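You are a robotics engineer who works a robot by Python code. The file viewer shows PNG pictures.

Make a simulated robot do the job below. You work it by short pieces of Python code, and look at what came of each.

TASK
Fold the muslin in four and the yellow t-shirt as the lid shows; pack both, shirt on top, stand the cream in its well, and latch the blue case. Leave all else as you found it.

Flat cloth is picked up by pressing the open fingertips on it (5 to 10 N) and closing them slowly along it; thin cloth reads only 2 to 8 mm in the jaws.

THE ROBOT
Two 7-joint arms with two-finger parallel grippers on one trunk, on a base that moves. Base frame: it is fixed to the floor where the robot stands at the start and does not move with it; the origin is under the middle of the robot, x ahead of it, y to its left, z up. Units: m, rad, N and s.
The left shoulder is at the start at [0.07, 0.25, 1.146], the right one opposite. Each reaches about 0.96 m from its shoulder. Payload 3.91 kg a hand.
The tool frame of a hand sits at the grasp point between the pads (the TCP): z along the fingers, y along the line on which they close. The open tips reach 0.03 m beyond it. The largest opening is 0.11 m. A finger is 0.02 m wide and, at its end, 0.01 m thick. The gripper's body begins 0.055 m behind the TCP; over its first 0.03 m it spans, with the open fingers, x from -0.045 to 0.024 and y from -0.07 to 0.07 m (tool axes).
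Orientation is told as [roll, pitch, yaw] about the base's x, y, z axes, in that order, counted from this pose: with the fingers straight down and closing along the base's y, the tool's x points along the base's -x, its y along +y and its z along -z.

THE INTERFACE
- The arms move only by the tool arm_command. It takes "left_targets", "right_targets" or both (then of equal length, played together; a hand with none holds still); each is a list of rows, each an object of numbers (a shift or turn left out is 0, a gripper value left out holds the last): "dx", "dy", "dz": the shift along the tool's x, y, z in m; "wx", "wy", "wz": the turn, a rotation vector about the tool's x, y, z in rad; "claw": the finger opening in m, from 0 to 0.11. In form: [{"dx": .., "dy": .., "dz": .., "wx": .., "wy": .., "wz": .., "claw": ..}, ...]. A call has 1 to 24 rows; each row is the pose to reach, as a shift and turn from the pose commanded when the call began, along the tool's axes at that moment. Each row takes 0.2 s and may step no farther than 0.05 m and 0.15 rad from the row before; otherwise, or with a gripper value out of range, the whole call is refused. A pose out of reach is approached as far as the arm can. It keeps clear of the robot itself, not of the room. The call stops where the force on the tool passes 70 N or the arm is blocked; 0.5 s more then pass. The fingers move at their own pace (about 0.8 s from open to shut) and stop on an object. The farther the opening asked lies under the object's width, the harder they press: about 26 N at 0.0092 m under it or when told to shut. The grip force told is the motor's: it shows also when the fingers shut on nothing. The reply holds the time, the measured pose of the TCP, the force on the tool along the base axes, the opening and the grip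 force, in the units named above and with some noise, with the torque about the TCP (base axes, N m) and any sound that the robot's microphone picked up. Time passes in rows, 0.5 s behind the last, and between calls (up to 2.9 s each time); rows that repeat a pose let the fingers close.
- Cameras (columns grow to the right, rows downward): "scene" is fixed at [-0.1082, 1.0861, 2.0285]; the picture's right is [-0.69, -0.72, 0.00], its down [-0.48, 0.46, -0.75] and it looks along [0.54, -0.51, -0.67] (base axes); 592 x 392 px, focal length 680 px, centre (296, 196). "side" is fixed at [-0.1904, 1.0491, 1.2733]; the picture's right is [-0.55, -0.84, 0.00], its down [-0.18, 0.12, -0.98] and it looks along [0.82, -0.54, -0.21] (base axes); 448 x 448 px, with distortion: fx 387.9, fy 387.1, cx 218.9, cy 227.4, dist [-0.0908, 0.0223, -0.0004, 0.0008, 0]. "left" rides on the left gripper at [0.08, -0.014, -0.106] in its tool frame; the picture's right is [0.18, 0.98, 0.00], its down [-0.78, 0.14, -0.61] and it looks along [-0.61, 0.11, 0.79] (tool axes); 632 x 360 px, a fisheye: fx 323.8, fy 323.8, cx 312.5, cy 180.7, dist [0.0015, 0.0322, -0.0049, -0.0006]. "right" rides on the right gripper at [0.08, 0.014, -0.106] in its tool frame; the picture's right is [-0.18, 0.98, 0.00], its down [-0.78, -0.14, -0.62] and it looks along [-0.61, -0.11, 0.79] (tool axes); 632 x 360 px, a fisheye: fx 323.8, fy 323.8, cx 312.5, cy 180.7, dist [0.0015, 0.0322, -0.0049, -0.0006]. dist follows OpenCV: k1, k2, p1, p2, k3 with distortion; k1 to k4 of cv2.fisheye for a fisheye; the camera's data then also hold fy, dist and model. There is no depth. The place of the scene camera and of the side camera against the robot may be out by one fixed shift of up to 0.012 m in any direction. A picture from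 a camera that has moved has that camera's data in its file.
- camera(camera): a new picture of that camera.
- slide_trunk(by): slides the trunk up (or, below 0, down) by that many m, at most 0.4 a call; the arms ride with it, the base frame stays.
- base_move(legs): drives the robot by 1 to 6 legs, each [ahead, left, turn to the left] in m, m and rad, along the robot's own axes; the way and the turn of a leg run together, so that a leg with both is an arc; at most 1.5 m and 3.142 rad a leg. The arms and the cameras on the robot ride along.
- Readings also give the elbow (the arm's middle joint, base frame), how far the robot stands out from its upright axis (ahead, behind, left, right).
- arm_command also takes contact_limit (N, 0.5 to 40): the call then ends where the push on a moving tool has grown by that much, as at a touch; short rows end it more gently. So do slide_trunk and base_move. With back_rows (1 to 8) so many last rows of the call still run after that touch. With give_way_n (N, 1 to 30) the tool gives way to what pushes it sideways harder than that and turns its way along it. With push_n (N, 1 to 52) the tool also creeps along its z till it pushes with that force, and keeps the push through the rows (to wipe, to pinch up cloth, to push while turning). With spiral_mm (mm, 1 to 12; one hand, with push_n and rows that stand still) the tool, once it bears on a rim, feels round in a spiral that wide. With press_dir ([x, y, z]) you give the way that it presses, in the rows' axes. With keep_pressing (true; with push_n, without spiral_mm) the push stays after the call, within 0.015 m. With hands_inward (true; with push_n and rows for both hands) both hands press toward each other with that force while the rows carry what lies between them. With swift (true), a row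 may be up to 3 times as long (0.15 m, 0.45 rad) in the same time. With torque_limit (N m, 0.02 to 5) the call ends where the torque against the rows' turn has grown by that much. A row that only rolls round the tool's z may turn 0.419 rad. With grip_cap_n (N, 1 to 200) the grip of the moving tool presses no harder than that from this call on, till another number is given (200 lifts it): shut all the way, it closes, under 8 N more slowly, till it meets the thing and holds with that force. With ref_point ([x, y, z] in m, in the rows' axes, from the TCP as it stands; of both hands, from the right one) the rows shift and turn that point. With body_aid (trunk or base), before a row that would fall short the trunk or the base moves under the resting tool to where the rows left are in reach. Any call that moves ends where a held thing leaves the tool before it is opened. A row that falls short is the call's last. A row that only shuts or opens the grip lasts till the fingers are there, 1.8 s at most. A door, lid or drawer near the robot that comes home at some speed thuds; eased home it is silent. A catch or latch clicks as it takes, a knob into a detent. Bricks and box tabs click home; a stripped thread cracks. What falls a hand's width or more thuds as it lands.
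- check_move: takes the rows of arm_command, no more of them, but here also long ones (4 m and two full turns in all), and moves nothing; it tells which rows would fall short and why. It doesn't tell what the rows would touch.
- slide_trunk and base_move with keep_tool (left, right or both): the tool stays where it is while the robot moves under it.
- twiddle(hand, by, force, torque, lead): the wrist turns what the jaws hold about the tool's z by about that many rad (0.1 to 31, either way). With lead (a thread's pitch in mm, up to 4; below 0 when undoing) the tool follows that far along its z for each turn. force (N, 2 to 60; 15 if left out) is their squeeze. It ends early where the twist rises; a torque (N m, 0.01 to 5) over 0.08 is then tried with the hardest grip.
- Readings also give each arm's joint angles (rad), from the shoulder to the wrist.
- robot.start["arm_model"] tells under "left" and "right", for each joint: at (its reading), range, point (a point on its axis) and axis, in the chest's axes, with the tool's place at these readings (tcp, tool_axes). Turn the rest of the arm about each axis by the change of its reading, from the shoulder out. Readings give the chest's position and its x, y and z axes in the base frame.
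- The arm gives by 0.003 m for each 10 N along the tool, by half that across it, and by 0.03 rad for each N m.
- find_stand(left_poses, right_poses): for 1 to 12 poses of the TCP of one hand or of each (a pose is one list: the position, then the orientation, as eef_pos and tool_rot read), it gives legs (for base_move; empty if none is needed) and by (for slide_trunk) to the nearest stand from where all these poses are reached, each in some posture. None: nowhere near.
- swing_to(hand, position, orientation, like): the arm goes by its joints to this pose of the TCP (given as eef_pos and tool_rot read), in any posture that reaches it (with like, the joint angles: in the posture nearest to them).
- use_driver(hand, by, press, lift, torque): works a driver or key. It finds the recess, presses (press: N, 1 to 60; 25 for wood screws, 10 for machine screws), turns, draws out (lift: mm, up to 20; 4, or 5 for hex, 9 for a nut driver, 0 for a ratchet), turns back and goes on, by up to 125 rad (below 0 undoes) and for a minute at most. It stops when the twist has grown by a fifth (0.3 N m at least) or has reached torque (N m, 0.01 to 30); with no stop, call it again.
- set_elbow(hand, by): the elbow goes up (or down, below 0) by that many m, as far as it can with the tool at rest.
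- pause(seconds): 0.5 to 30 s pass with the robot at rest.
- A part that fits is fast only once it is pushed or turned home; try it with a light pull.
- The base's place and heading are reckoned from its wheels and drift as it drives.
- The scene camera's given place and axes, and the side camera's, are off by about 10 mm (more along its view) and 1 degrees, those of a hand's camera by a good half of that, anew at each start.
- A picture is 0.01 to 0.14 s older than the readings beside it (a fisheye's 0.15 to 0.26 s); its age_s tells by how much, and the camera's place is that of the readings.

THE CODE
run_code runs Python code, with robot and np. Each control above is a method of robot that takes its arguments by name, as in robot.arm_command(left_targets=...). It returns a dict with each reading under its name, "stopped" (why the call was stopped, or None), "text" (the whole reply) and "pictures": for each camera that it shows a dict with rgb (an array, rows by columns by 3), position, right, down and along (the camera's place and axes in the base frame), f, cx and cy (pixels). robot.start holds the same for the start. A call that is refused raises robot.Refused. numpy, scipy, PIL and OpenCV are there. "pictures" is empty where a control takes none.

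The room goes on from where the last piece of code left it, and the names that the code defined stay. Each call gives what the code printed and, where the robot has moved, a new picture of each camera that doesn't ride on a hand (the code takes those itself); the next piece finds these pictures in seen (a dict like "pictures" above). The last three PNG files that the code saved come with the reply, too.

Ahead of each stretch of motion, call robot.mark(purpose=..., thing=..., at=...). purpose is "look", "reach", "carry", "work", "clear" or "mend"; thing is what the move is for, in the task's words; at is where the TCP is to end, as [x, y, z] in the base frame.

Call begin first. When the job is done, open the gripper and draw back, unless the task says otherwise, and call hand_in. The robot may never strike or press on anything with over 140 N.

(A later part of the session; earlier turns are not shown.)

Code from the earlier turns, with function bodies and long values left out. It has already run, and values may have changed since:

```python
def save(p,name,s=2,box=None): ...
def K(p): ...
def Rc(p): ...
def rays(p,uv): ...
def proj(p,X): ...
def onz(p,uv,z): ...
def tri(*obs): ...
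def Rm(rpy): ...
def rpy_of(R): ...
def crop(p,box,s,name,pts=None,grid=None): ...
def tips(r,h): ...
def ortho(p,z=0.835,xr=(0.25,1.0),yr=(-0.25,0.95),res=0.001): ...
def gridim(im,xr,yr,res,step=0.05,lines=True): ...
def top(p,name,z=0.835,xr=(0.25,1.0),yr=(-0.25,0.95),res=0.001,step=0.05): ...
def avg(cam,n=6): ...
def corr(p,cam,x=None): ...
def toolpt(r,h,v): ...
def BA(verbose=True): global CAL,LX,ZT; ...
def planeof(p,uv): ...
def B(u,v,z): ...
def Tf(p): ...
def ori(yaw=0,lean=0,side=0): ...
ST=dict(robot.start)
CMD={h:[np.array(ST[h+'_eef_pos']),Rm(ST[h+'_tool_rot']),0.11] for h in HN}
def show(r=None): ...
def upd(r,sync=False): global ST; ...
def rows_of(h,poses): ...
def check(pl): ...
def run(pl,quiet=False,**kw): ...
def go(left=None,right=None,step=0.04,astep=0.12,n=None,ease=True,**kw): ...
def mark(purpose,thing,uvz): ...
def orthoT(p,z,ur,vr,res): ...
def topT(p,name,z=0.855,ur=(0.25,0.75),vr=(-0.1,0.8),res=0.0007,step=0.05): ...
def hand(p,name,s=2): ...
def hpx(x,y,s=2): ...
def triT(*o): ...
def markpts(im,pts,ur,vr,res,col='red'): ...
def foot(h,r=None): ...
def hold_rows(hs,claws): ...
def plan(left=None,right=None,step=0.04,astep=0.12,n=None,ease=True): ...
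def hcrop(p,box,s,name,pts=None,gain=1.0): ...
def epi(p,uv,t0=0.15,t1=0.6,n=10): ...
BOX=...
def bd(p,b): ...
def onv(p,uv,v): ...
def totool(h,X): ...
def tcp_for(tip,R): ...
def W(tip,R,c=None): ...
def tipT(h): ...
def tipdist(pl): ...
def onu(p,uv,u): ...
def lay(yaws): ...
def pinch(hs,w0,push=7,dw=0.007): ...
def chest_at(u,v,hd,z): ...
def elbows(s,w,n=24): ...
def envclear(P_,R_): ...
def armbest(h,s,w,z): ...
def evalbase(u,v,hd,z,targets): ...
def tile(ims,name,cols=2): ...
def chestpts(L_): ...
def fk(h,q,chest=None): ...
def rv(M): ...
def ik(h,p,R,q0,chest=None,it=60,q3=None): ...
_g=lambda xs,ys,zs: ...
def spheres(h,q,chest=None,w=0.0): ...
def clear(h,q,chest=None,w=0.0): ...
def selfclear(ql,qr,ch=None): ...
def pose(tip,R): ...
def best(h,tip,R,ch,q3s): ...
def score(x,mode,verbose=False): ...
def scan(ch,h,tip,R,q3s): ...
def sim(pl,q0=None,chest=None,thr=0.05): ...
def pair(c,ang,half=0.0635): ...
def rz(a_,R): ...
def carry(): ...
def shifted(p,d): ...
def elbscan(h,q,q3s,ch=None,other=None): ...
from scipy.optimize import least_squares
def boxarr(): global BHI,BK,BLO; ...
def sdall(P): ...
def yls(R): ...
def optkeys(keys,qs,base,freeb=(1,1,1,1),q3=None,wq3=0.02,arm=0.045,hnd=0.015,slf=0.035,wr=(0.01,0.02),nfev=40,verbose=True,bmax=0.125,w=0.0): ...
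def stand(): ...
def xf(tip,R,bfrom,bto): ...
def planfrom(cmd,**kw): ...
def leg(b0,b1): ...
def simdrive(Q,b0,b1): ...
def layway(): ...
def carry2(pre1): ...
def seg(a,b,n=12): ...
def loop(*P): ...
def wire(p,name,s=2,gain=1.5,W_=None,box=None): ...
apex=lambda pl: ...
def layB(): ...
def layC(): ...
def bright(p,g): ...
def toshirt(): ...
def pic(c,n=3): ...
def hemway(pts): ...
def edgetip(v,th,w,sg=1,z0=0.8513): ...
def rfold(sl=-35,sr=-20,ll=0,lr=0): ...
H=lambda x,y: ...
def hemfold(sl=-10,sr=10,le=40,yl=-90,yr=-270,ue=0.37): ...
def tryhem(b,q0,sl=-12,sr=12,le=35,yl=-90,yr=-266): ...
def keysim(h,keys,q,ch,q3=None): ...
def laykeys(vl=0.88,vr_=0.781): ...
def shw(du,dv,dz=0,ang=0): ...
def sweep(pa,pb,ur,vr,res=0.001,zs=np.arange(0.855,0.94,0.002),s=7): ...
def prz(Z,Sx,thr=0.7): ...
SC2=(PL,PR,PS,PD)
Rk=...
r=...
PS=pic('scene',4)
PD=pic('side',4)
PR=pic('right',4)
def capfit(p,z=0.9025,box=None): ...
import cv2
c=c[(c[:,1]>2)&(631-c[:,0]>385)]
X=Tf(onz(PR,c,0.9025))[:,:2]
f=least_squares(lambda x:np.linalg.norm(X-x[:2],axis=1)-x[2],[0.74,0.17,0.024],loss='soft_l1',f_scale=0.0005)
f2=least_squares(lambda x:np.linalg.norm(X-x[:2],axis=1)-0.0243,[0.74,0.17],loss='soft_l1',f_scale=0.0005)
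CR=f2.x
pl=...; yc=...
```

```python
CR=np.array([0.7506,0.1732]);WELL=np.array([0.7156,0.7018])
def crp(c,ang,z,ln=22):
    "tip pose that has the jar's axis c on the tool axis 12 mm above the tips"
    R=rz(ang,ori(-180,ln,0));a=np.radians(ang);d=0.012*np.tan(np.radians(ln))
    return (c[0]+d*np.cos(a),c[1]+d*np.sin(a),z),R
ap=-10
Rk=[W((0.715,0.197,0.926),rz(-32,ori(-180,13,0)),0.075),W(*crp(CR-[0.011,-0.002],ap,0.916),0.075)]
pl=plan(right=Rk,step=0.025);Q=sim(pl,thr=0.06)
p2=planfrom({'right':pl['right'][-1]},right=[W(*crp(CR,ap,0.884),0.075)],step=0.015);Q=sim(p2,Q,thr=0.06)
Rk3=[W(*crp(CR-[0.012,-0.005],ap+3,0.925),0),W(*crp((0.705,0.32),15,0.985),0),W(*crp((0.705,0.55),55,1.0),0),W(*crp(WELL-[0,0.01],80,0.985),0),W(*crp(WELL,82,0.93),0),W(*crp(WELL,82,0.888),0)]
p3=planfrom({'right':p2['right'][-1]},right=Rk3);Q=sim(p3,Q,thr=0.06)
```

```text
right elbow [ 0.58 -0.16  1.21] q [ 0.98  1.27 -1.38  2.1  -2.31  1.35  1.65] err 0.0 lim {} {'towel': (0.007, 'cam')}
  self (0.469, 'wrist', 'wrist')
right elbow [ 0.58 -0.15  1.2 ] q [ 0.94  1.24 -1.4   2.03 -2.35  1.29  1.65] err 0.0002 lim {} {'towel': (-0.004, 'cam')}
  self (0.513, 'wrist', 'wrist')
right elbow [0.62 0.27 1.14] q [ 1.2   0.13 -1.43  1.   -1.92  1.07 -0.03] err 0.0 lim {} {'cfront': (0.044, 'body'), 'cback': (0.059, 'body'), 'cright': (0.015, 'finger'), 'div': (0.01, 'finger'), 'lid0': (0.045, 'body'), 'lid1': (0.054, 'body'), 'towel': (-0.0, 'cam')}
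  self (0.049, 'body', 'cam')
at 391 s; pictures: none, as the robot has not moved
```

```python
LN=26
Rk=[W((0.715,0.197,0.926),rz(-32,ori(-180,15,0)),0.075),W(*crp(CR-[0.013,-0.002],ap,0.917,LN),0.075)]
pl=plan(right=Rk,step=0.025);Q=sim(pl,thr=0.06);c=check(pl)
if 'every row' in c['text']:
    mark('reach','cream',(0.743,0.175,0.911))
    r=run(pl)
    PR=pic('right',5)
    hcrop(PR,(200,120,460,360),4.2,'r.png',gain=1.3,pts=[B(CR[0]+0.0243*np.cos(t),CR[1]+0.0243*np.sin(t),0.9025) for t in np.arange(0,6.28,np.pi/6)])
    print(tipT('right'))
```

```text
right elbow [ 0.58 -0.16  1.21] q [ 0.98  1.27 -1.4   2.13 -2.4   1.37  1.71] err 0.0 lim {} {'towel': (0.02, 'cam')}
  self (0.466, 'wrist', 'wrist')
check: every row is in reach
  | right joints allow a turn about the tool's z of: [1.396, -4.887]
t 393.8 stopped None
  left uvz [0.6586 0.8379 1.059 ] rpyT [  6.   12.  -89.4] w 0.0 g 18.6 F [-0.3, 0.4, 0.7] elb [0.274 0.849 1.319] q [1.68, 0.42, -1.88, 1.19, 1.53, -1.31, -1.32]
  right uvz [0.7308 0.1783 0.9428] rpyT [  0.1  25.9 170. ] w 0.0732 g 0.1 F [0.5, -0.1, 0.2] elb [ 0.577 -0.16   1.212] q [0.98, 1.27, -1.41, 2.14, -2.4, 1.37, 1.71]
[0.7437 0.176  0.9158]
at 394 s; pictures: scene, side, r.png
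```

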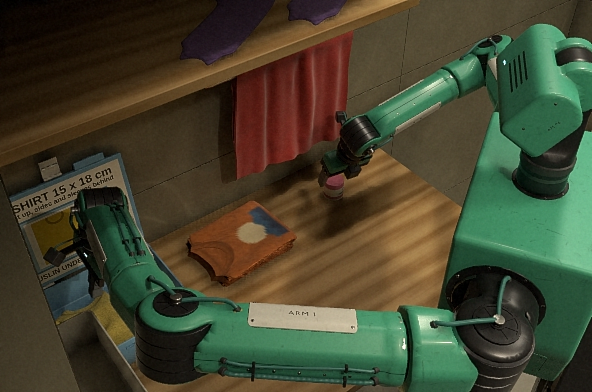

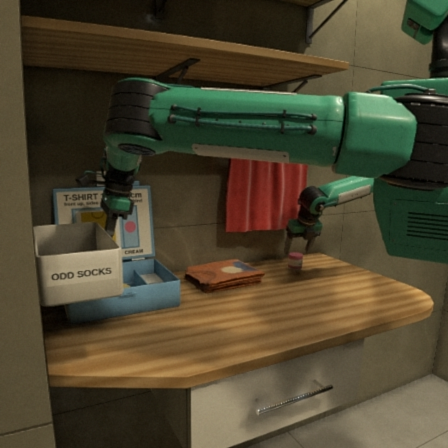

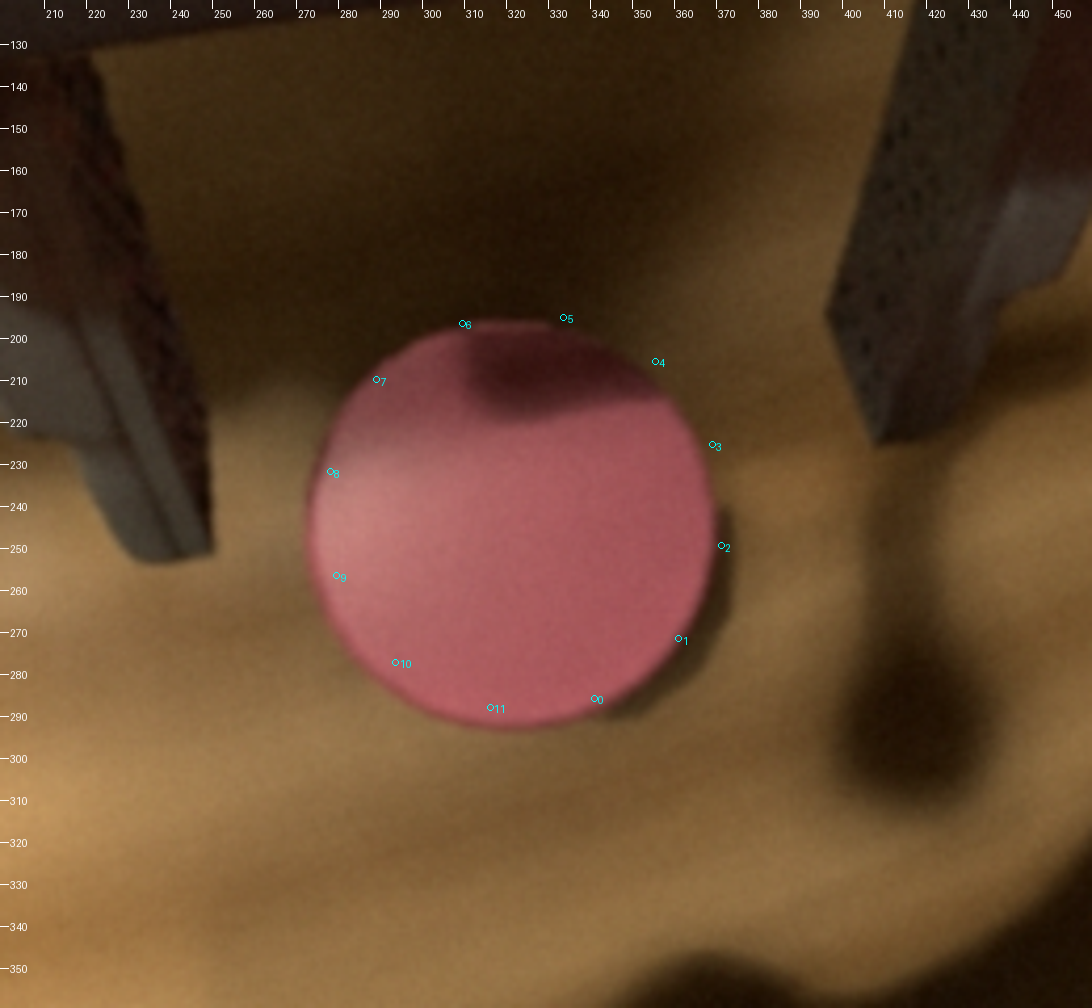

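```python
c=capfit(PR,box=(255,185,385,305));X=Tf(onz(PR,c,0.9025))[:,:2]
f=least_squares(lambda x:np.linalg.norm(X-x[:2],axis=1)-x[2],[0.75,0.17,0.024],loss='soft_l1',f_scale=0.0005);print(f.x)
CR=f.x[:2]
if np.linalg.norm(CR-[0.7506,0.1732])<0.006:
    pl=plan(right=[W(*crp(CR-[0.005,-0.001],ap,0.899,LN),0.068),W(*crp(CR,ap,0.8845,LN),0.064)],step=0.012)
    p,R,_=pl['right'][-1];pl['right']+=[(p,R,0.064),(p,R,0.0)]
    Q=sim({'right':pl['right'][:-1]});c=check(pl)
    if 'every row' in c['text']:
        r=run(pl,grip_cap_n=18)
        PR=pic('right',5)
        c=capfit(PR,box=(245,140,400,305));X=Tf(onz(PR,c,0.9025))[:,:2]
        f=least_squares(lambda x:np.linalg.norm(X-x[:2],axis=1)-x[2],[0.75,0.17,0.024],loss='cauchy',f_scale=0.0005);print(f.x,tipT('right'))
        hcrop(PR,(200,100,460,330),4.2,'r.png',gain=1.3,pts=[B(f.x[0]+f.x[2]*np.cos(t),f.x[1]+f.x[2]*np.sin(t),0.9025) for t in np.arange(0,6.28,np.pi/6)])
```

```text
[0.7522 0.1708 0.0241]
right elbow [ 0.58 -0.15  1.2 ] q [ 0.94  1.25 -1.43  2.05 -2.44  1.29  1.7 ] err 0.0002 lim {} {'towel': (0.005, 'cam')}
  self (0.51, 'wrist', 'wrist')
check: every row is in reach
  | right joints allow a turn about the tool's z of: [1.396, -4.887]
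t 395.7 stopped None
  left uvz [0.6585 0.8382 1.059 ] rpyT [  6.   12.  -89.4] w 0.0 g 18.5 F [-0.2, 0.4, 0.6] elb [0.274 0.849 1.319] q [1.68, 0.42, -1.88, 1.19, 1.53, -1.31, -1.32]
  right uvz [0.7457 0.1736 0.9108] rpyT [  0.   25.8 169.8] w 0.0498 g 16.6 F [0.0, 0.0, 1.3] elb [ 0.578 -0.155  1.202] q [0.94, 1.25, -1.42, 2.05, -2.44, 1.3, 1.7]
[0.7552 0.1734 0.0217] [0.7586 0.1713 0.8838]
at 396 s; pictures: scene, side, r.png
```

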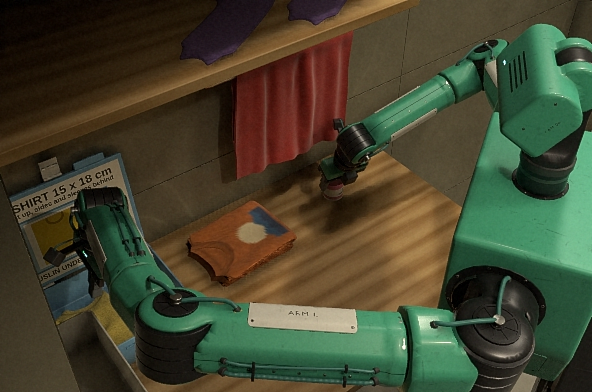

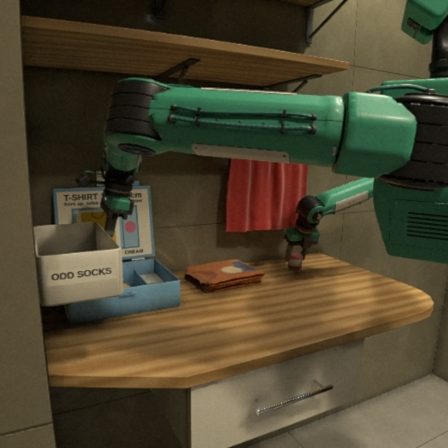

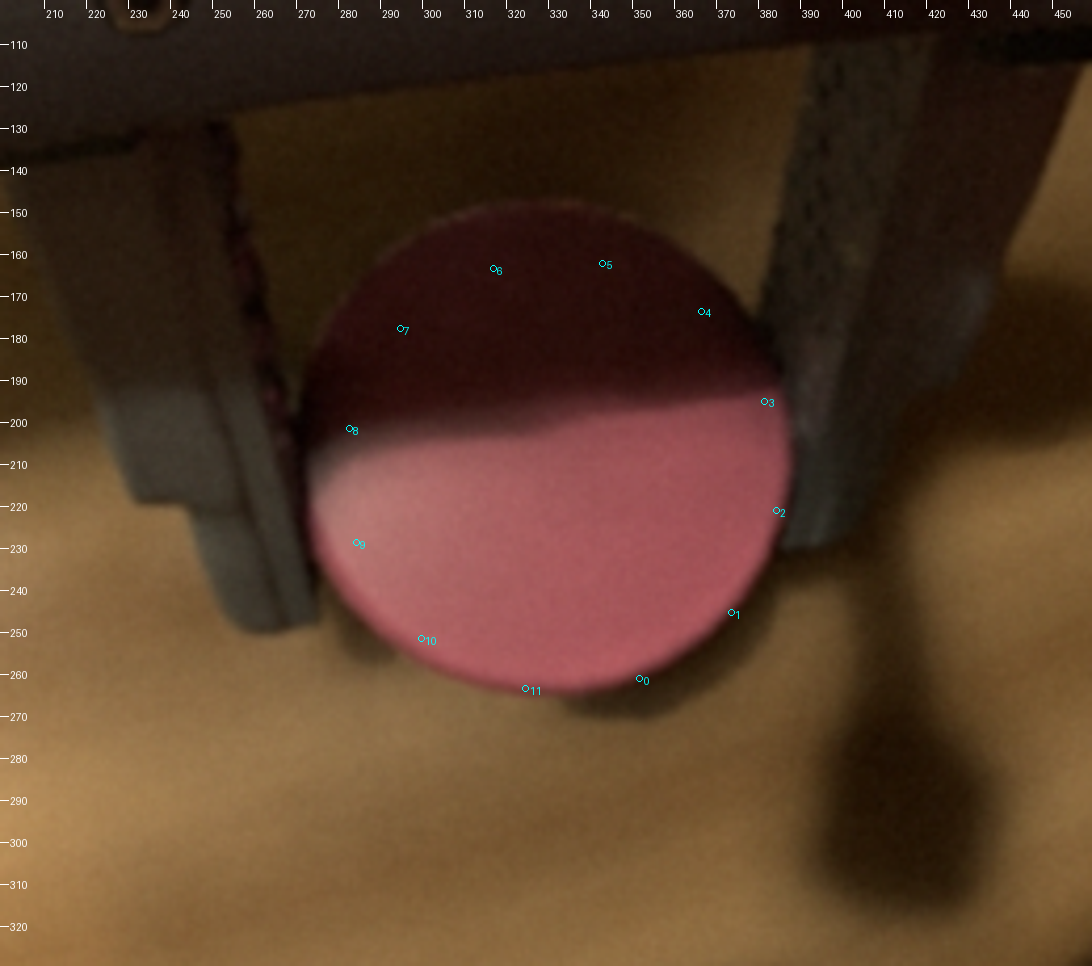

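```python
cc=onz(PR,[H(329,205.7)],0.9025)[0];print(Tf(cc))
Rg=Rm(ST['right_tool_rot']);pg=np.array(ST['right_eef_pos'])
JT=Rg.T@(cc-pg);JB=Rg.T@(cc-[0,0,0.0515]-pg);print(JT,JB)
def jar(c,ang,zb,claw=0):
    "hand pose that has the jar's base centre at (c,zb), turned by ang from the grasp"
    R=rz(ang,Rg);return (tuple(Tf(B(c[0],c[1],zb)-R@JB)),R,claw)
c0=Tf(cc)[:2]
Rk=[jar(c0-[0.008,-0.003],2,0.885),jar((0.715,0.30),22,0.945),jar((0.708,0.53),62,0.968),jar(WELL-[0,0.018],89,0.955),jar(WELL,92,0.925),jar(WELL,92,0.893)]
pl=plan(right=Rk,step=0.04);Q=sim(pl);c=check(pl);print(len(pl['right']))
print([np.round(Tf(p+R@JB),3).tolist() for p,R,c_ in pl['right'][-10:]])
if 'every row' in c['text']:
    mark('carry','cream',jar(WELL,92,0.855)[0])
    r=run(pl)
    PR=pic('right',5);PL=pic('left',5);PD=pic('side');PS=pic('scene')
    ring=lambda c,r_,z,n=12:[B(c[0]+r_*np.cos(t),c[1]+r_*np.sin(t),z) for t in np.arange(n)*2*np.pi/n]
    jb=Tf(toolpt(ST,'right',JB));print(jb,Tf(toolpt(ST,'right',JT)))
    hcrop(PR,(180,100,480,340),4,'r.png',gain=1.5,pts=ring(WELL,0.026,0.879))
    hcrop(PL,(180,60,480,240),4,'l.png',gain=1.8,pts=ring(WELL,0.026,0.879)+ring(jb,0.023,jb[2]))
```

```text
[0.7521 0.1722 0.9025]
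[0.0022 0.0003 0.0103] [-0.0202  0.0003  0.0567]
right elbow [0.64 0.25 1.16] q [ 1.23  0.18 -1.42  1.1  -1.91  1.05  0.02] err 0.0 lim {} {'cright': (0.028, 'finger'), 'div': (0.046, 'finger'), 'towel': (0.01, 'cam')}
  self (0.056, 'body', 'cam')
check: every row is in reach
18
[[0.708, 0.439, 0.964], [0.708, 0.485, 0.967], [0.708, 0.529, 0.968], [0.709, 0.573, 0.967], [0.712, 0.615, 0.965], [0.714, 0.65, 0.961], [0.716, 0.676, 0.957], [0.716, 0.695, 0.944], [0.716, 0.702, 0.918], [0.716, 0.702, 0.893]]
  | right joints allow a turn about the tool's z of: [3.491, -2.967]
t 400.4 stopped None
  left uvz [0.6578 0.8394 1.0583] rpyT [  6.   11.9 -89.4] w 0.0 g 18.2 F [-0.2, 0.4, 0.5] elb [0.273 0.85  1.319] q [1.68, 0.42, -1.88, 1.2, 1.52, -1.31, -1.31]
  right uvz [0.7152 0.6973 0.9515] rpyT [  0.1  25.8 -98.1] w 0.0498 g 16.8 F [-0.2, -0.1, -0.5] elb [0.638 0.249 1.159] q [1.24, 0.19, -1.43, 1.12, -1.92, 1.04, 0.03]
[0.7165 0.7037 0.8917] [0.7164 0.7037 0.9432]
at 400 s; pictures: scene, side, r.png, l.png
```

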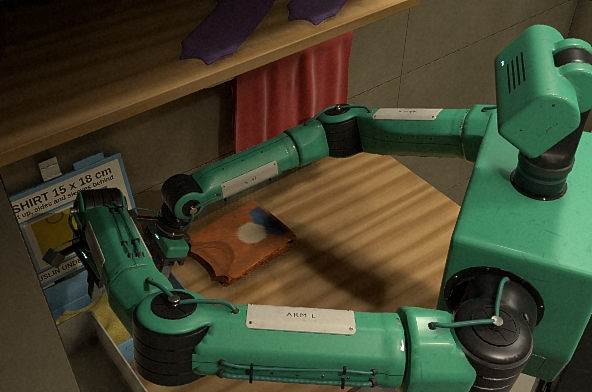

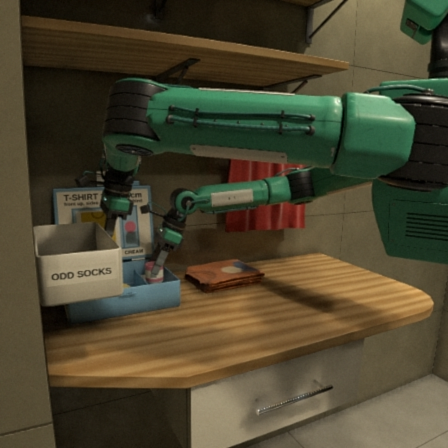

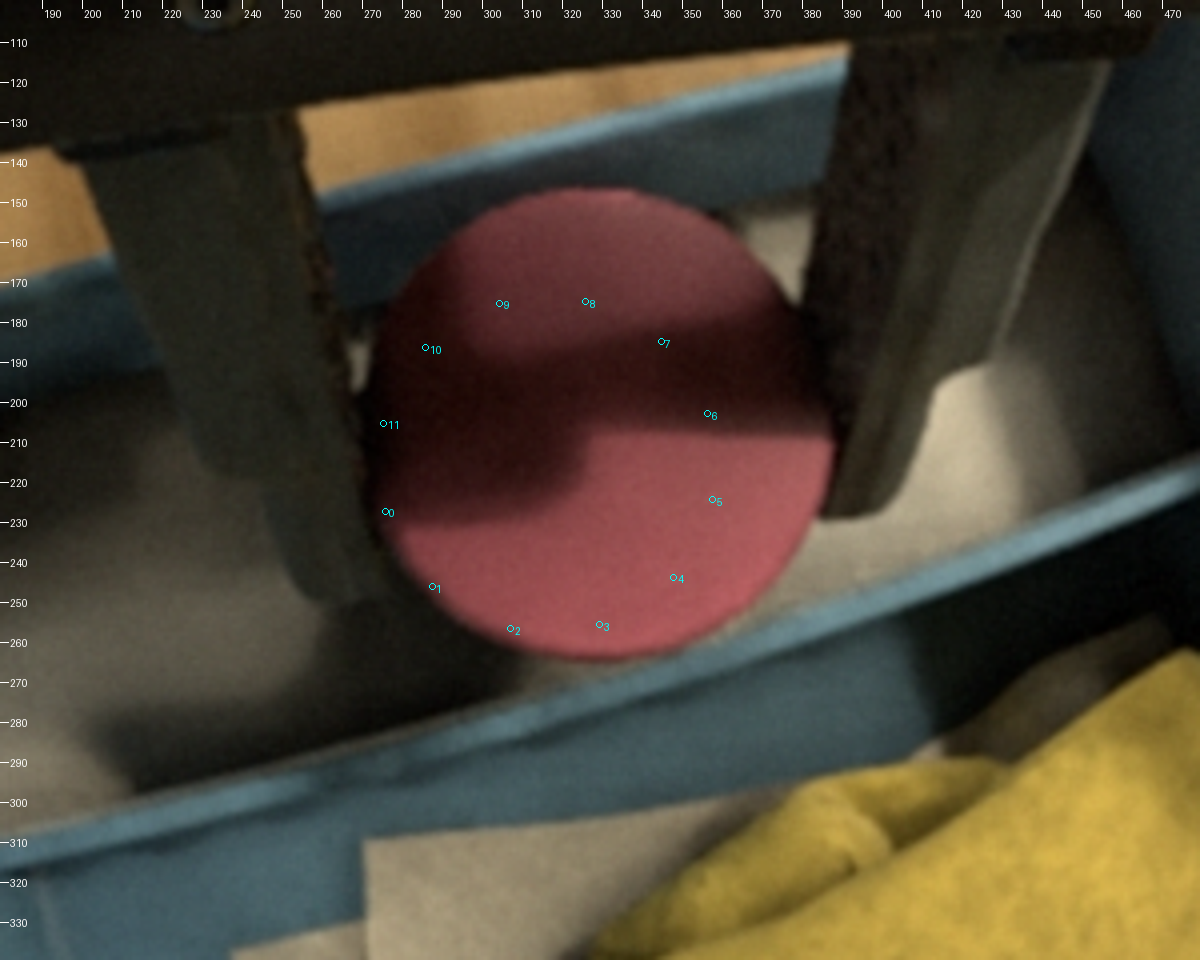

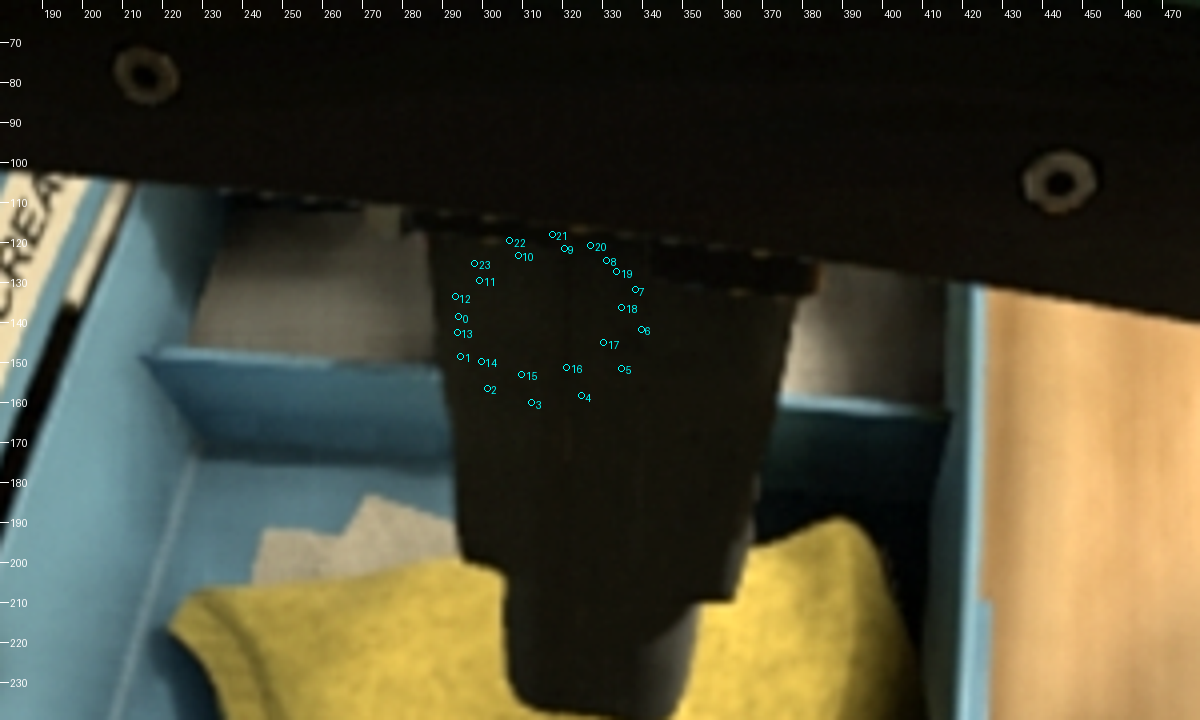

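```python
ur=(0.59,0.84);vr=(0.64,0.79);res=0.0003
ims=[]
for z in(0.903,0.925):
    for p in(SC2[1],PR):
        im=topT(bright(p,1.7),None,z=z,ur=ur,vr=vr,res=res,step=0.01);ims.append(im)
tile(ims,'a.png',cols=4)
```

```text
at 400 s; pictures: none, as the robot has not moved
```

View /tmp/a.png

```text
The path /tmp/a.png does not exist. Please provide a valid path.
```

```python
import os;print(os.getcwd(),len(ims),ims[0].size)
tile(ims,'cmp.png',cols=4)
```

```text
/workdir/runs/start0 4 (501, 834)
at 400 s; pictures: none, as the robot has not moved
```

```python
tile(ims[:2],'a.png');tile(ims[2:],'b.png')
```

```text
at 400 s; pictures: a.png, b.png
```

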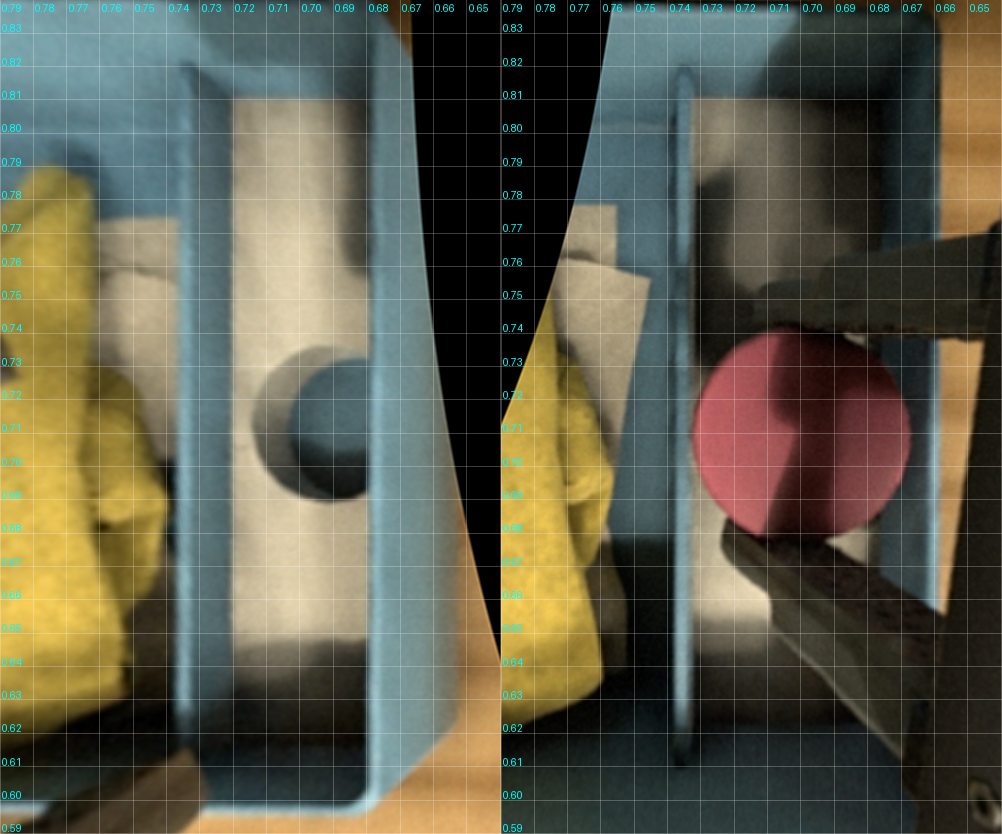

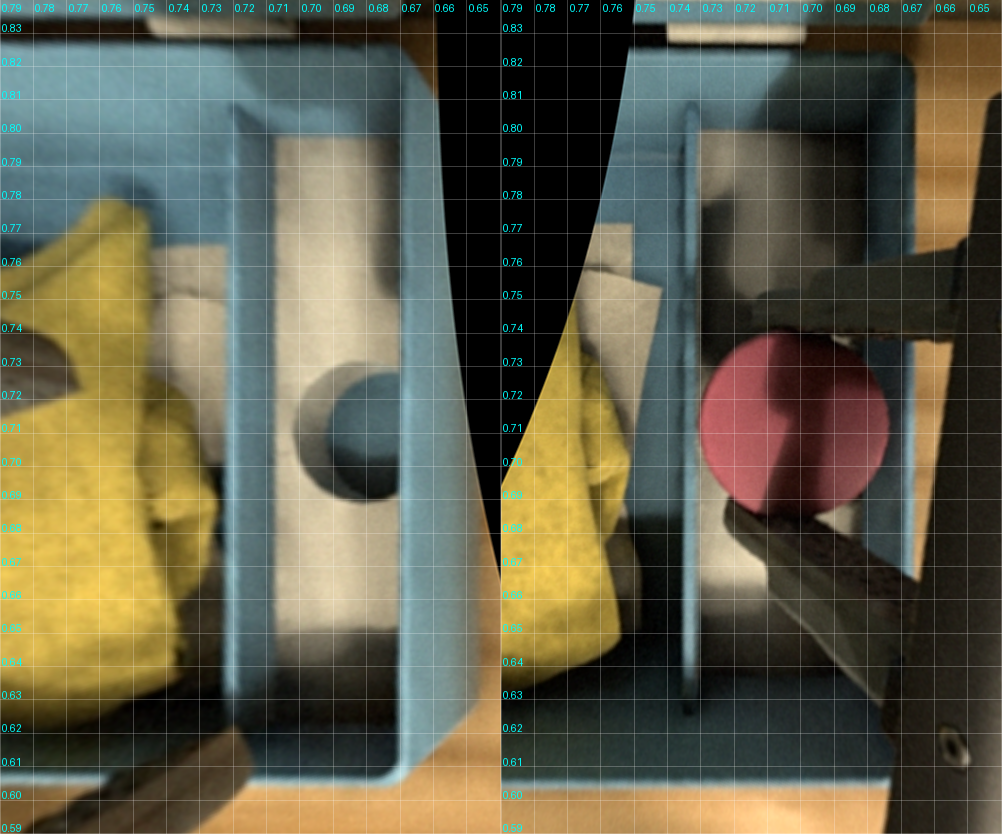

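```python
tg=np.array([0.7138,0.7005])
pl=plan(right=[jar(tg,92,0.886),jar(tg,92,0.87),jar(tg,92,0.852)],step=0.008,ease=False);Q=sim(pl);c=check(pl)
if 'every row' in c['text']:
    r=run(pl,contact_limit=4)
    print(Tf(toolpt(ST,'right',JB)),r['right_moment'])
    PR=pic('right',4);PD=pic('side',4)
    hcrop(PR,(180,100,480,340),4,'r.png',gain=1.5);crop(bright(PD,1.4),(120,230,200,320),9,'d.png')
```

```text
right elbow [0.63 0.25 1.14] q [ 1.19  0.17 -1.45  1.06 -1.93  0.99  0.  ] err 0.0001 lim {} {'cfront': (0.038, 'body'), 'cright': (0.01, 'finger'), 'div': (0.005, 'finger'), 'lid0': (0.048, 'body')}
  self (0.061, 'body', 'cam')
check: every row is in reach
  | right joints allow a turn about the tool's z of: [3.142, -2.967] / stopped in row 6 (right hand): the force on the tool changed by as much as was asked; the commanded pose now lies on the row's line, as far along as the tool got
t 402.8 stopped stopped in row 6 (right hand): the force on the tool changed by as much as was asked; the commanded pose now lies on the row's line, as far along as the tool got
  left uvz [0.6579 0.8392 1.0583] rpyT [  6.   11.9 -89.4] w 0.0 g 18.4 F [-0.2, 0.4, 0.7] elb [0.273 0.85  1.319] q [1.68, 0.42, -1.88, 1.2, 1.52, -1.31, -1.31]
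  right uvz [0.7133 0.6959 0.9154] rpyT [  0.1  25.8 -98.1] w 0.0498 g 17.2 F [-0.2, -1.4, 1.0] elb [0.63  0.25  1.142] q [1.2, 0.18, -1.44, 1.08, -1.93, 1.0, 0.01]
[0.7146 0.7023 0.8556] [0.04, 0.0, 0.01]
at 403 s; pictures: scene, side, r.png, d.png
```

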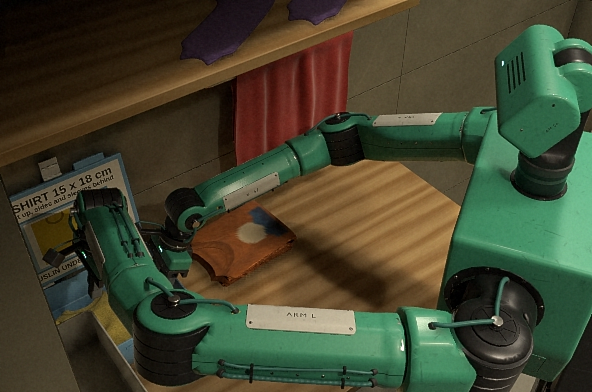

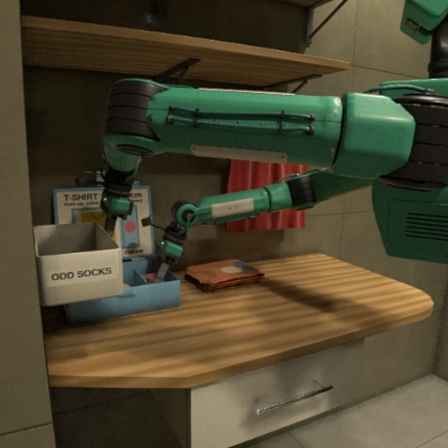

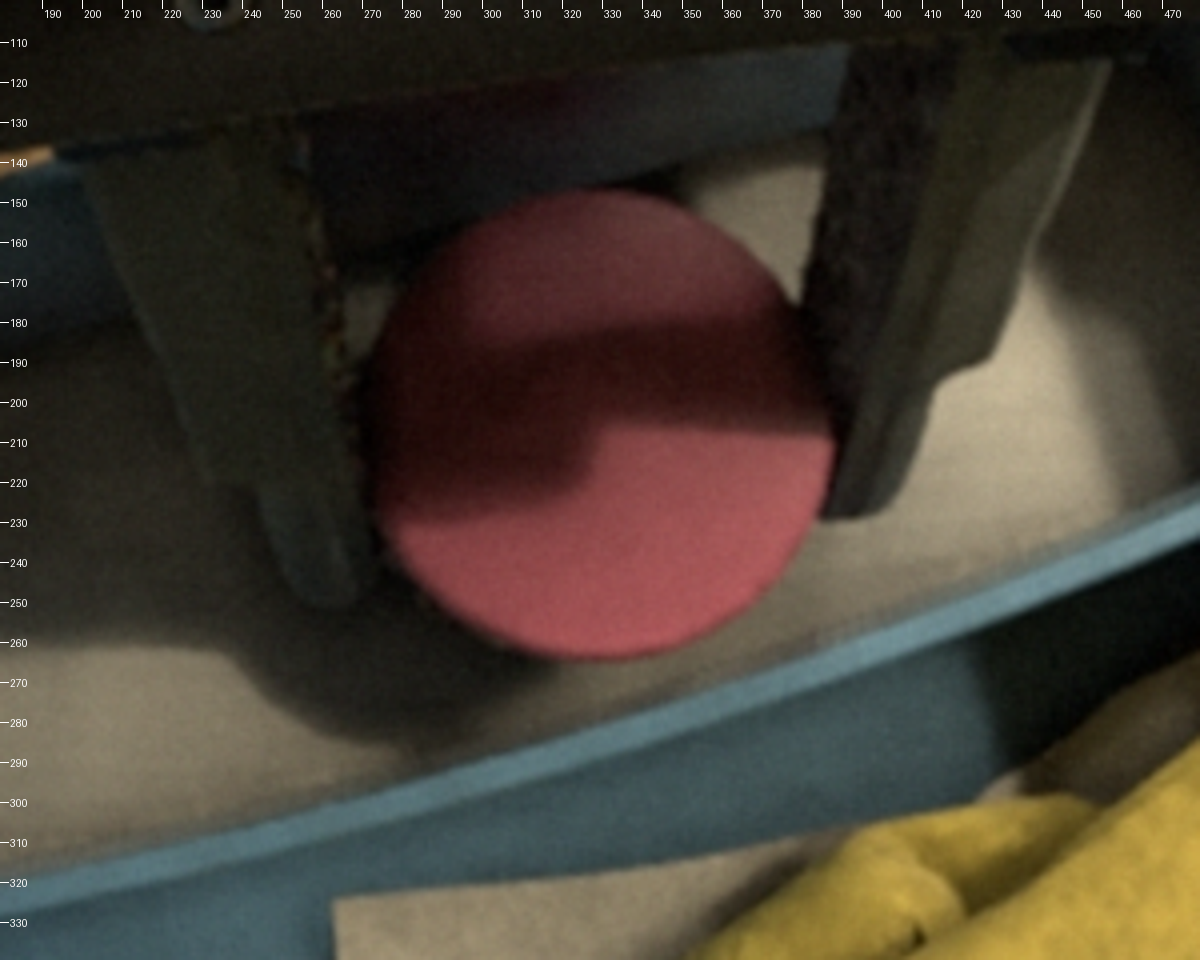

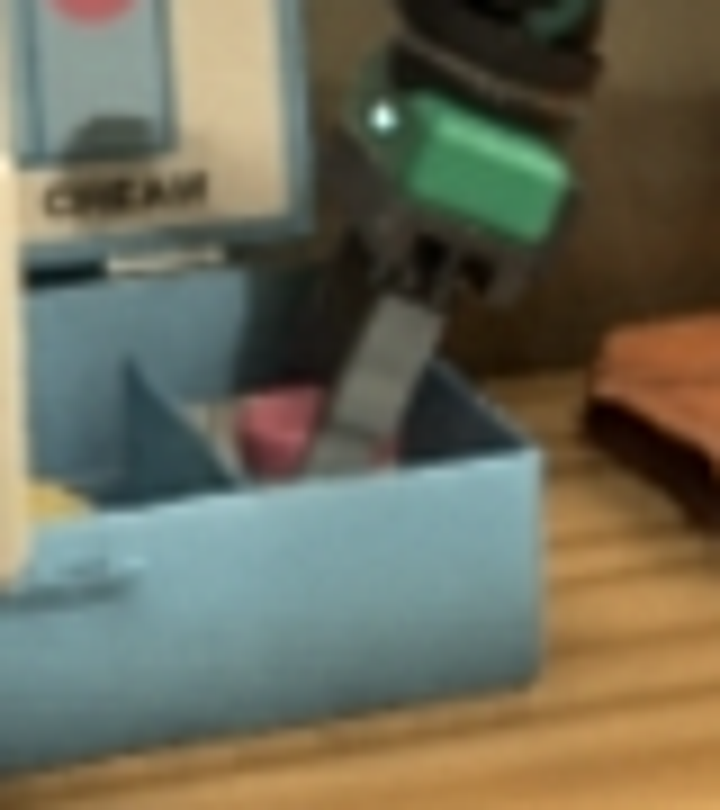

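```python
HG=np.array([0.830,0.928]);VT=0.7285;VF=0.806
def lidpt(th,r_,v,off=0):
    t=np.radians(th);return np.array([HG[0]-r_*np.cos(t)+off*np.sin(t),v,HG[1]+r_*np.sin(t)+off*np.cos(t)])
BOXL=dict(BOX)
for k in [k for k in BOX if k.startswith('lid')]: del BOX[k]
BOX['back']=([0.882,-1.5,0],[1.2,1.2,2.5]);boxarr()
b0=stand();print(b0)
rw=(np.array([0.68,0.60,0.99]),ori(-98,0,24),(0.003,0.003))
keys=[{'left':(lidpt(100,0.232,VT),ori(0,42,0),(0.03,0.1)),'right':rw},
      {'left':(lidpt(65,0.232,VT),ori(0,42,0),(0.03,0.1)),'right':rw},
      {'left':(lidpt(30,0.232,VT),ori(0,42,0),(0.03,0.1)),'right':rw},
      {'left':(lidpt(0,0.232,VT),ori(0,45,0),(0.03,0.1)),'right':rw},
      {'left':(np.array([0.575,VF,0.94]),ori(0,45,0),(0.02,0.02)),'right':(np.array([0.66,0.70,0.936]),ori(-98,0,24),(0.01,0.003))},
      {'left':(np.array([0.592,VF,0.895]),ori(0,55,0),(0.02,0.02)),'right':(np.array([0.66,0.70,0.936]),ori(-98,0,24),(0.01,0.003))}]
q0={'left':np.array([1.55,0.6,-1.7,1.4,1.2,-0.8,0.3]),'right':np.array(ST['right_joint angles'])}
BOX['cfront']=([0.612,0.665,0.85],[0.62,0.953,0.925]);boxarr()
b1,Q1,c1=optkeys(keys,[q0]*6,b0,freeb=(0,0,0,0),hnd=0.012,slf=0.03,arm=0.04)
b2,Q2,c2=optkeys(keys,Q1,b0,freeb=(1,1,1,0),hnd=0.012,slf=0.03,arm=0.05,q3={'left':-1.8,'right':-1.42},wq3=0.03)
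```

```text
[ 0.1027  0.2876 30.7711  1.2846]
cost 0.28 base [ 0.103  0.288 30.771  1.285]
  0 l err 0.0 [ 0. 43.  0.] elb [0.36 0.76 1.24] [ 1.44  0.11 -1.14  0.86  1.08 -1.06  0.16] [(0.025, 'back', 'finger'), (0.052, 'strut', 'wrist'), (0.1, 'bin', 'elbow')]
  0 r err 0.0 [-99.   2.  24.] elb [0.67 0.14 1.18] [ 1.28  0.48 -1.41  1.6  -1.9   1.18  0.23] [(0.049, 'towel', 'elbow'), (0.117, 'cright', 'finger'), (0.125, 'cfront', 'finger')]
    self (0.059, 'cam', 'cam')
  1 l err 0.0 [-0. 42. -0.] elb [0.25 0.86 1.2 ] [ 1.3   0.47 -1.13  1.52  1.01 -1.19  0.43] [(0.043, 'bin', 'elbow'), (0.076, 'wall', 'elbow'), (0.132, 'shelf', 'wrist')]
  1 r err 0.0 [-99.   2.  24.] elb [0.67 0.14 1.18] [ 1.28  0.48 -1.41  1.6  -1.89  1.19  0.22] [(0.049, 'towel', 'elbow'), (0.117, 'cright', 'finger'), (0.125, 'cfront', 'finger')]
    self (0.042, 'body', 'cam')
  2 l err 0.0 [-0. 42. -0.] elb [0.15 0.89 1.14] [ 1.06  0.69 -1.12  1.85  0.87 -1.13  0.54] [(0.041, 'bin', 'fore'), (0.047, 'wall', 'elbow'), (0.135, 'cfront', 'finger')]
  2 r err 0.0 [-99.   2.  23.] elb [0.67 0.14 1.19] [ 1.28  0.47 -1.41  1.58 -1.88  1.21  0.21] [(0.049, 'towel', 'elbow'), (0.117, 'cright', 'finger'), (0.125, 'cfront', 'finger')]
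    self (0.077, 'body', 'body')
  3 l err 0.0 [ 0. 45.  0.] elb [0.1  0.87 1.07] [ 0.79  0.72 -1.1   1.85  0.63 -0.93  0.55] [(0.042, 'cfront', 'finger'), (0.047, 'bin', 'fore'), (0.055, 'div', 'finger')]
  3 r err 0.0 [-98.   1.  21.] elb [0.67 0.15 1.19] [ 1.29  0.46 -1.41  1.56 -1.85  1.24  0.2 ] [(0.049, 'towel', 'elbow'), (0.117, 'cright', 'finger'), (0.125, 'cfront', 'finger')]
    self (0.113, 'body', 'body')
  4 l err 0.0 [ 6. 49. 15.] elb [0.06 0.88 1.08] [ 0.74  0.82 -1.07  1.88  0.37 -0.93  0.7 ] [(0.02, 'bin', 'body'), (0.055, 'wall', 'elbow'), (0.064, 'cfront', 'finger')]
  4 r err 0.0 [-99.   0.  25.] elb [0.64 0.24 1.15] [ 1.21  0.22 -1.41  1.28 -1.93  1.12  0.17] [(0.034, 'cright', 'finger'), (0.042, 'cfront', 'finger'), (0.056, 'div', 'finger')]
    self (0.067, 'body', 'body')
  5 l err 0.0 [ 6. 58. 12.] elb [0.05 0.86 1.05] [ 0.63  0.78 -1.06  1.76  0.18 -0.66  0.81] [(0.019, 'table', 'cam'), (0.032, 'bin', 'body'), (0.038, 'cfront', 'finger')]
  5 r err 0.0 [-99.   0.  24.] elb [0.64 0.24 1.15] [ 1.22  0.21 -1.41  1.27 -1.93  1.13  0.16] [(0.034, 'cright', 'finger'), (0.042, 'cfront', 'finger'), (0.056, 'div', 'finger')]
    self (0.096, 'body', 'body')
cost 0.23 base [ 0.123  0.172 32.042  1.285]
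  0 l err 0.0 [ 0. 43.  1.] elb [0.35 0.67 1.33] [ 1.68  0.18 -1.8   0.66  1.87 -0.79 -0.11] [(0.025, 'back', 'finger'), (0.05, 'strut', 'wrist'), (0.117, 'shelf', 'wrist')]
  0 r err 0.0 [-98.   5.  25.] elb [0.67 0.14 1.18] [ 1.3   0.23 -1.42  1.34 -1.97  1.17  0.25] [(0.05, 'towel', 'elbow'), (0.117, 'cright', 'finger'), (0.124, 'cfront', 'finger')]
    self (0.058, 'cam', 'cam')
  1 l err 0.0 [-0. 42. -0.] elb [0.22 0.78 1.34] [ 1.73  0.6  -1.8   1.37  1.56 -0.75  0.26] [(0.132, 'shelf', 'wrist'), (0.132, 'strut', 'body'), (0.136, 'bin', 'body')]
  1 r err 0.0 [-98.   4.  25.] elb [0.67 0.14 1.18] [ 1.3   0.23 -1.42  1.33 -1.96  1.17  0.24] [(0.05, 'towel', 'elbow'), (0.117, 'cright', 'finger'), (0.125, 'cfront', 'finger')]
    self (0.039, 'body', 'cam')
  2 l err 0.0 [-0. 42. -0.] elb [0.13 0.81 1.29] [ 1.59  0.85 -1.8   1.69  1.25 -0.67  0.46] [(0.076, 'bin', 'body'), (0.124, 'wall', 'elbow'), (0.135, 'cfront', 'finger')]
  2 r err 0.0 [-98.   3.  24.] elb [0.67 0.14 1.19] [ 1.31  0.22 -1.42  1.32 -1.93  1.17  0.23] [(0.05, 'towel', 'elbow'), (0.117, 'cright', 'finger'), (0.125, 'cfront', 'finger')]
    self (0.079, 'body', 'body')
  3 l err 0.0 [-0. 45. -0.] elb [0.11 0.81 1.22] [ 1.35  0.89 -1.8   1.69  0.92 -0.48  0.62] [(0.042, 'cfront', 'finger'), (0.055, 'div', 'finger'), (0.058, 'cright', 'finger')]
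  3 r err 0.0 [-98.   1.  24.] elb [0.67 0.14 1.19] [ 1.31  0.22 -1.42  1.29 -1.88  1.18  0.19] [(0.05, 'towel', 'elbow'), (0.117, 'cright', 'finger'), (0.126, 'cfront', 'finger')]
    self (0.114, 'body', 'body')
  4 l err 0.0 [ 4. 46. 11.] elb [0.08 0.81 1.23] [ 1.36  0.97 -1.8   1.67  0.73 -0.5   0.75] [(0.014, 'bin', 'body'), (0.064, 'cfront', 'finger'), (0.09, 'div', 'finger')]
  4 r err 0.0 [-102.    2.   27.] elb [0.61 0.24 1.16] [ 1.25 -0.07 -1.42  0.89 -1.92  1.04  0.14] [(0.033, 'cright', 'finger'), (0.04, 'cfront', 'finger'), (0.055, 'div', 'finger')]
    self (0.065, 'body', 'body')
  5 l err 0.0 [ 5. 53. 11.] elb [0.09 0.81 1.2 ] [ 1.24  0.91 -1.8   1.57  0.32 -0.36  1.11] [(0.026, 'bin', 'body'), (0.034, 'table', 'cam'), (0.036, 'cfront', 'finger')]
  5 r err 0.0 [-102.    1.   25.] elb [0.61 0.24 1.17] [ 1.26 -0.08 -1.42  0.86 -1.9   1.06  0.12] [(0.033, 'cright', 'finger'), (0.041, 'cfront', 'finger'), (0.056, 'div', 'finger')]
    self (0.089, 'body', 'body')
at 403 s; pictures: none, as the robot has not moved
```

```python
BOX.update({k:v for k,v in BOXL.items() if k.startswith('lid') or k=='cfront'});boxarr()
t0=tipT('right');Rw_=CMD['right'][1];print(t0,yls(Rw_))
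p1={'right':[(CMD['right'][0],Rw_,0.066)]*2}
p2=planfrom({'right':p1['right'][-1]},right=[W(t0+[0,-0.004,0.03],Rw_,0.066),W((0.70,0.675,0.985),ori(-98,0,24),0.06)],step=0.03)
pl={'right':p1['right']+p2['right']};Q=sim(pl);c=check(pl)
b0=stand();b3=np.array([0.112,0.175,31.0,b0[3]]);simdrive(Q,b0,b3);print(leg(b0,b3))
if 'every row' in c['text']:
    mark('clear','cream',(0.70,0.663,1.012))
    r=run(pl,grip_cap_n=200)
    PR=pic('right',4);PL=pic('left',4);PD=pic('side',4)
    tile([hand(bright(PL,1.5),None,1.7),hand(bright(PR,1.5),None,1.7)],'l.png',cols=1);crop(bright(PD,1.4),(120,230,200,320),9,'d.png')
    CW=(PL,PR,PD)
```

```text
[0.7152 0.7088 0.8884] [-98.   4.  26.]
right elbow [0.66 0.22 1.18] q [ 1.3   0.29 -1.39  1.29 -1.83  1.18  0.07] err 0.0001 lim {} {'cfront': (0.04, 'body'), 'cright': (0.011, 'finger'), 'div': (0.009, 'finger'), 'lid0': (0.047, 'body')}
  self (0.064, 'body', 'cam')
check: every row is in reach
drive {'lbin': (0.027, 'body'), 'rtowel': (0.025, 'body'), 'rlid1': (0.074, 'body'), 'rlid2': (0.075, 'body')}
[-0.04986850225979257, -0.10139782100610875, 0.0039942254416618465]
  | right joints allow a turn about the tool's z of: [2.967, -2.967]
t 405.8 stopped None
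  left uvz [0.6579 0.8392 1.0584] rpyT [  6.   11.9 -89.4] w 0.0 g 18.3 F [-0.2, 0.4, 0.6] elb [0.273 0.85  1.319] q [1.68, 0.42, -1.88, 1.2, 1.52, -1.31, -1.31]
  right uvz [0.7011 0.663  1.0114] rpyT [ -3.8  23.6 -98.9] w 0.0588 g 0.0 F [0.2, -0.2, 0.3] elb [0.658 0.213 1.184] q [1.3, 0.29, -1.39, 1.3, -1.83, 1.18, 0.08]
at 406 s; pictures: scene, side, l.png, d.png
```

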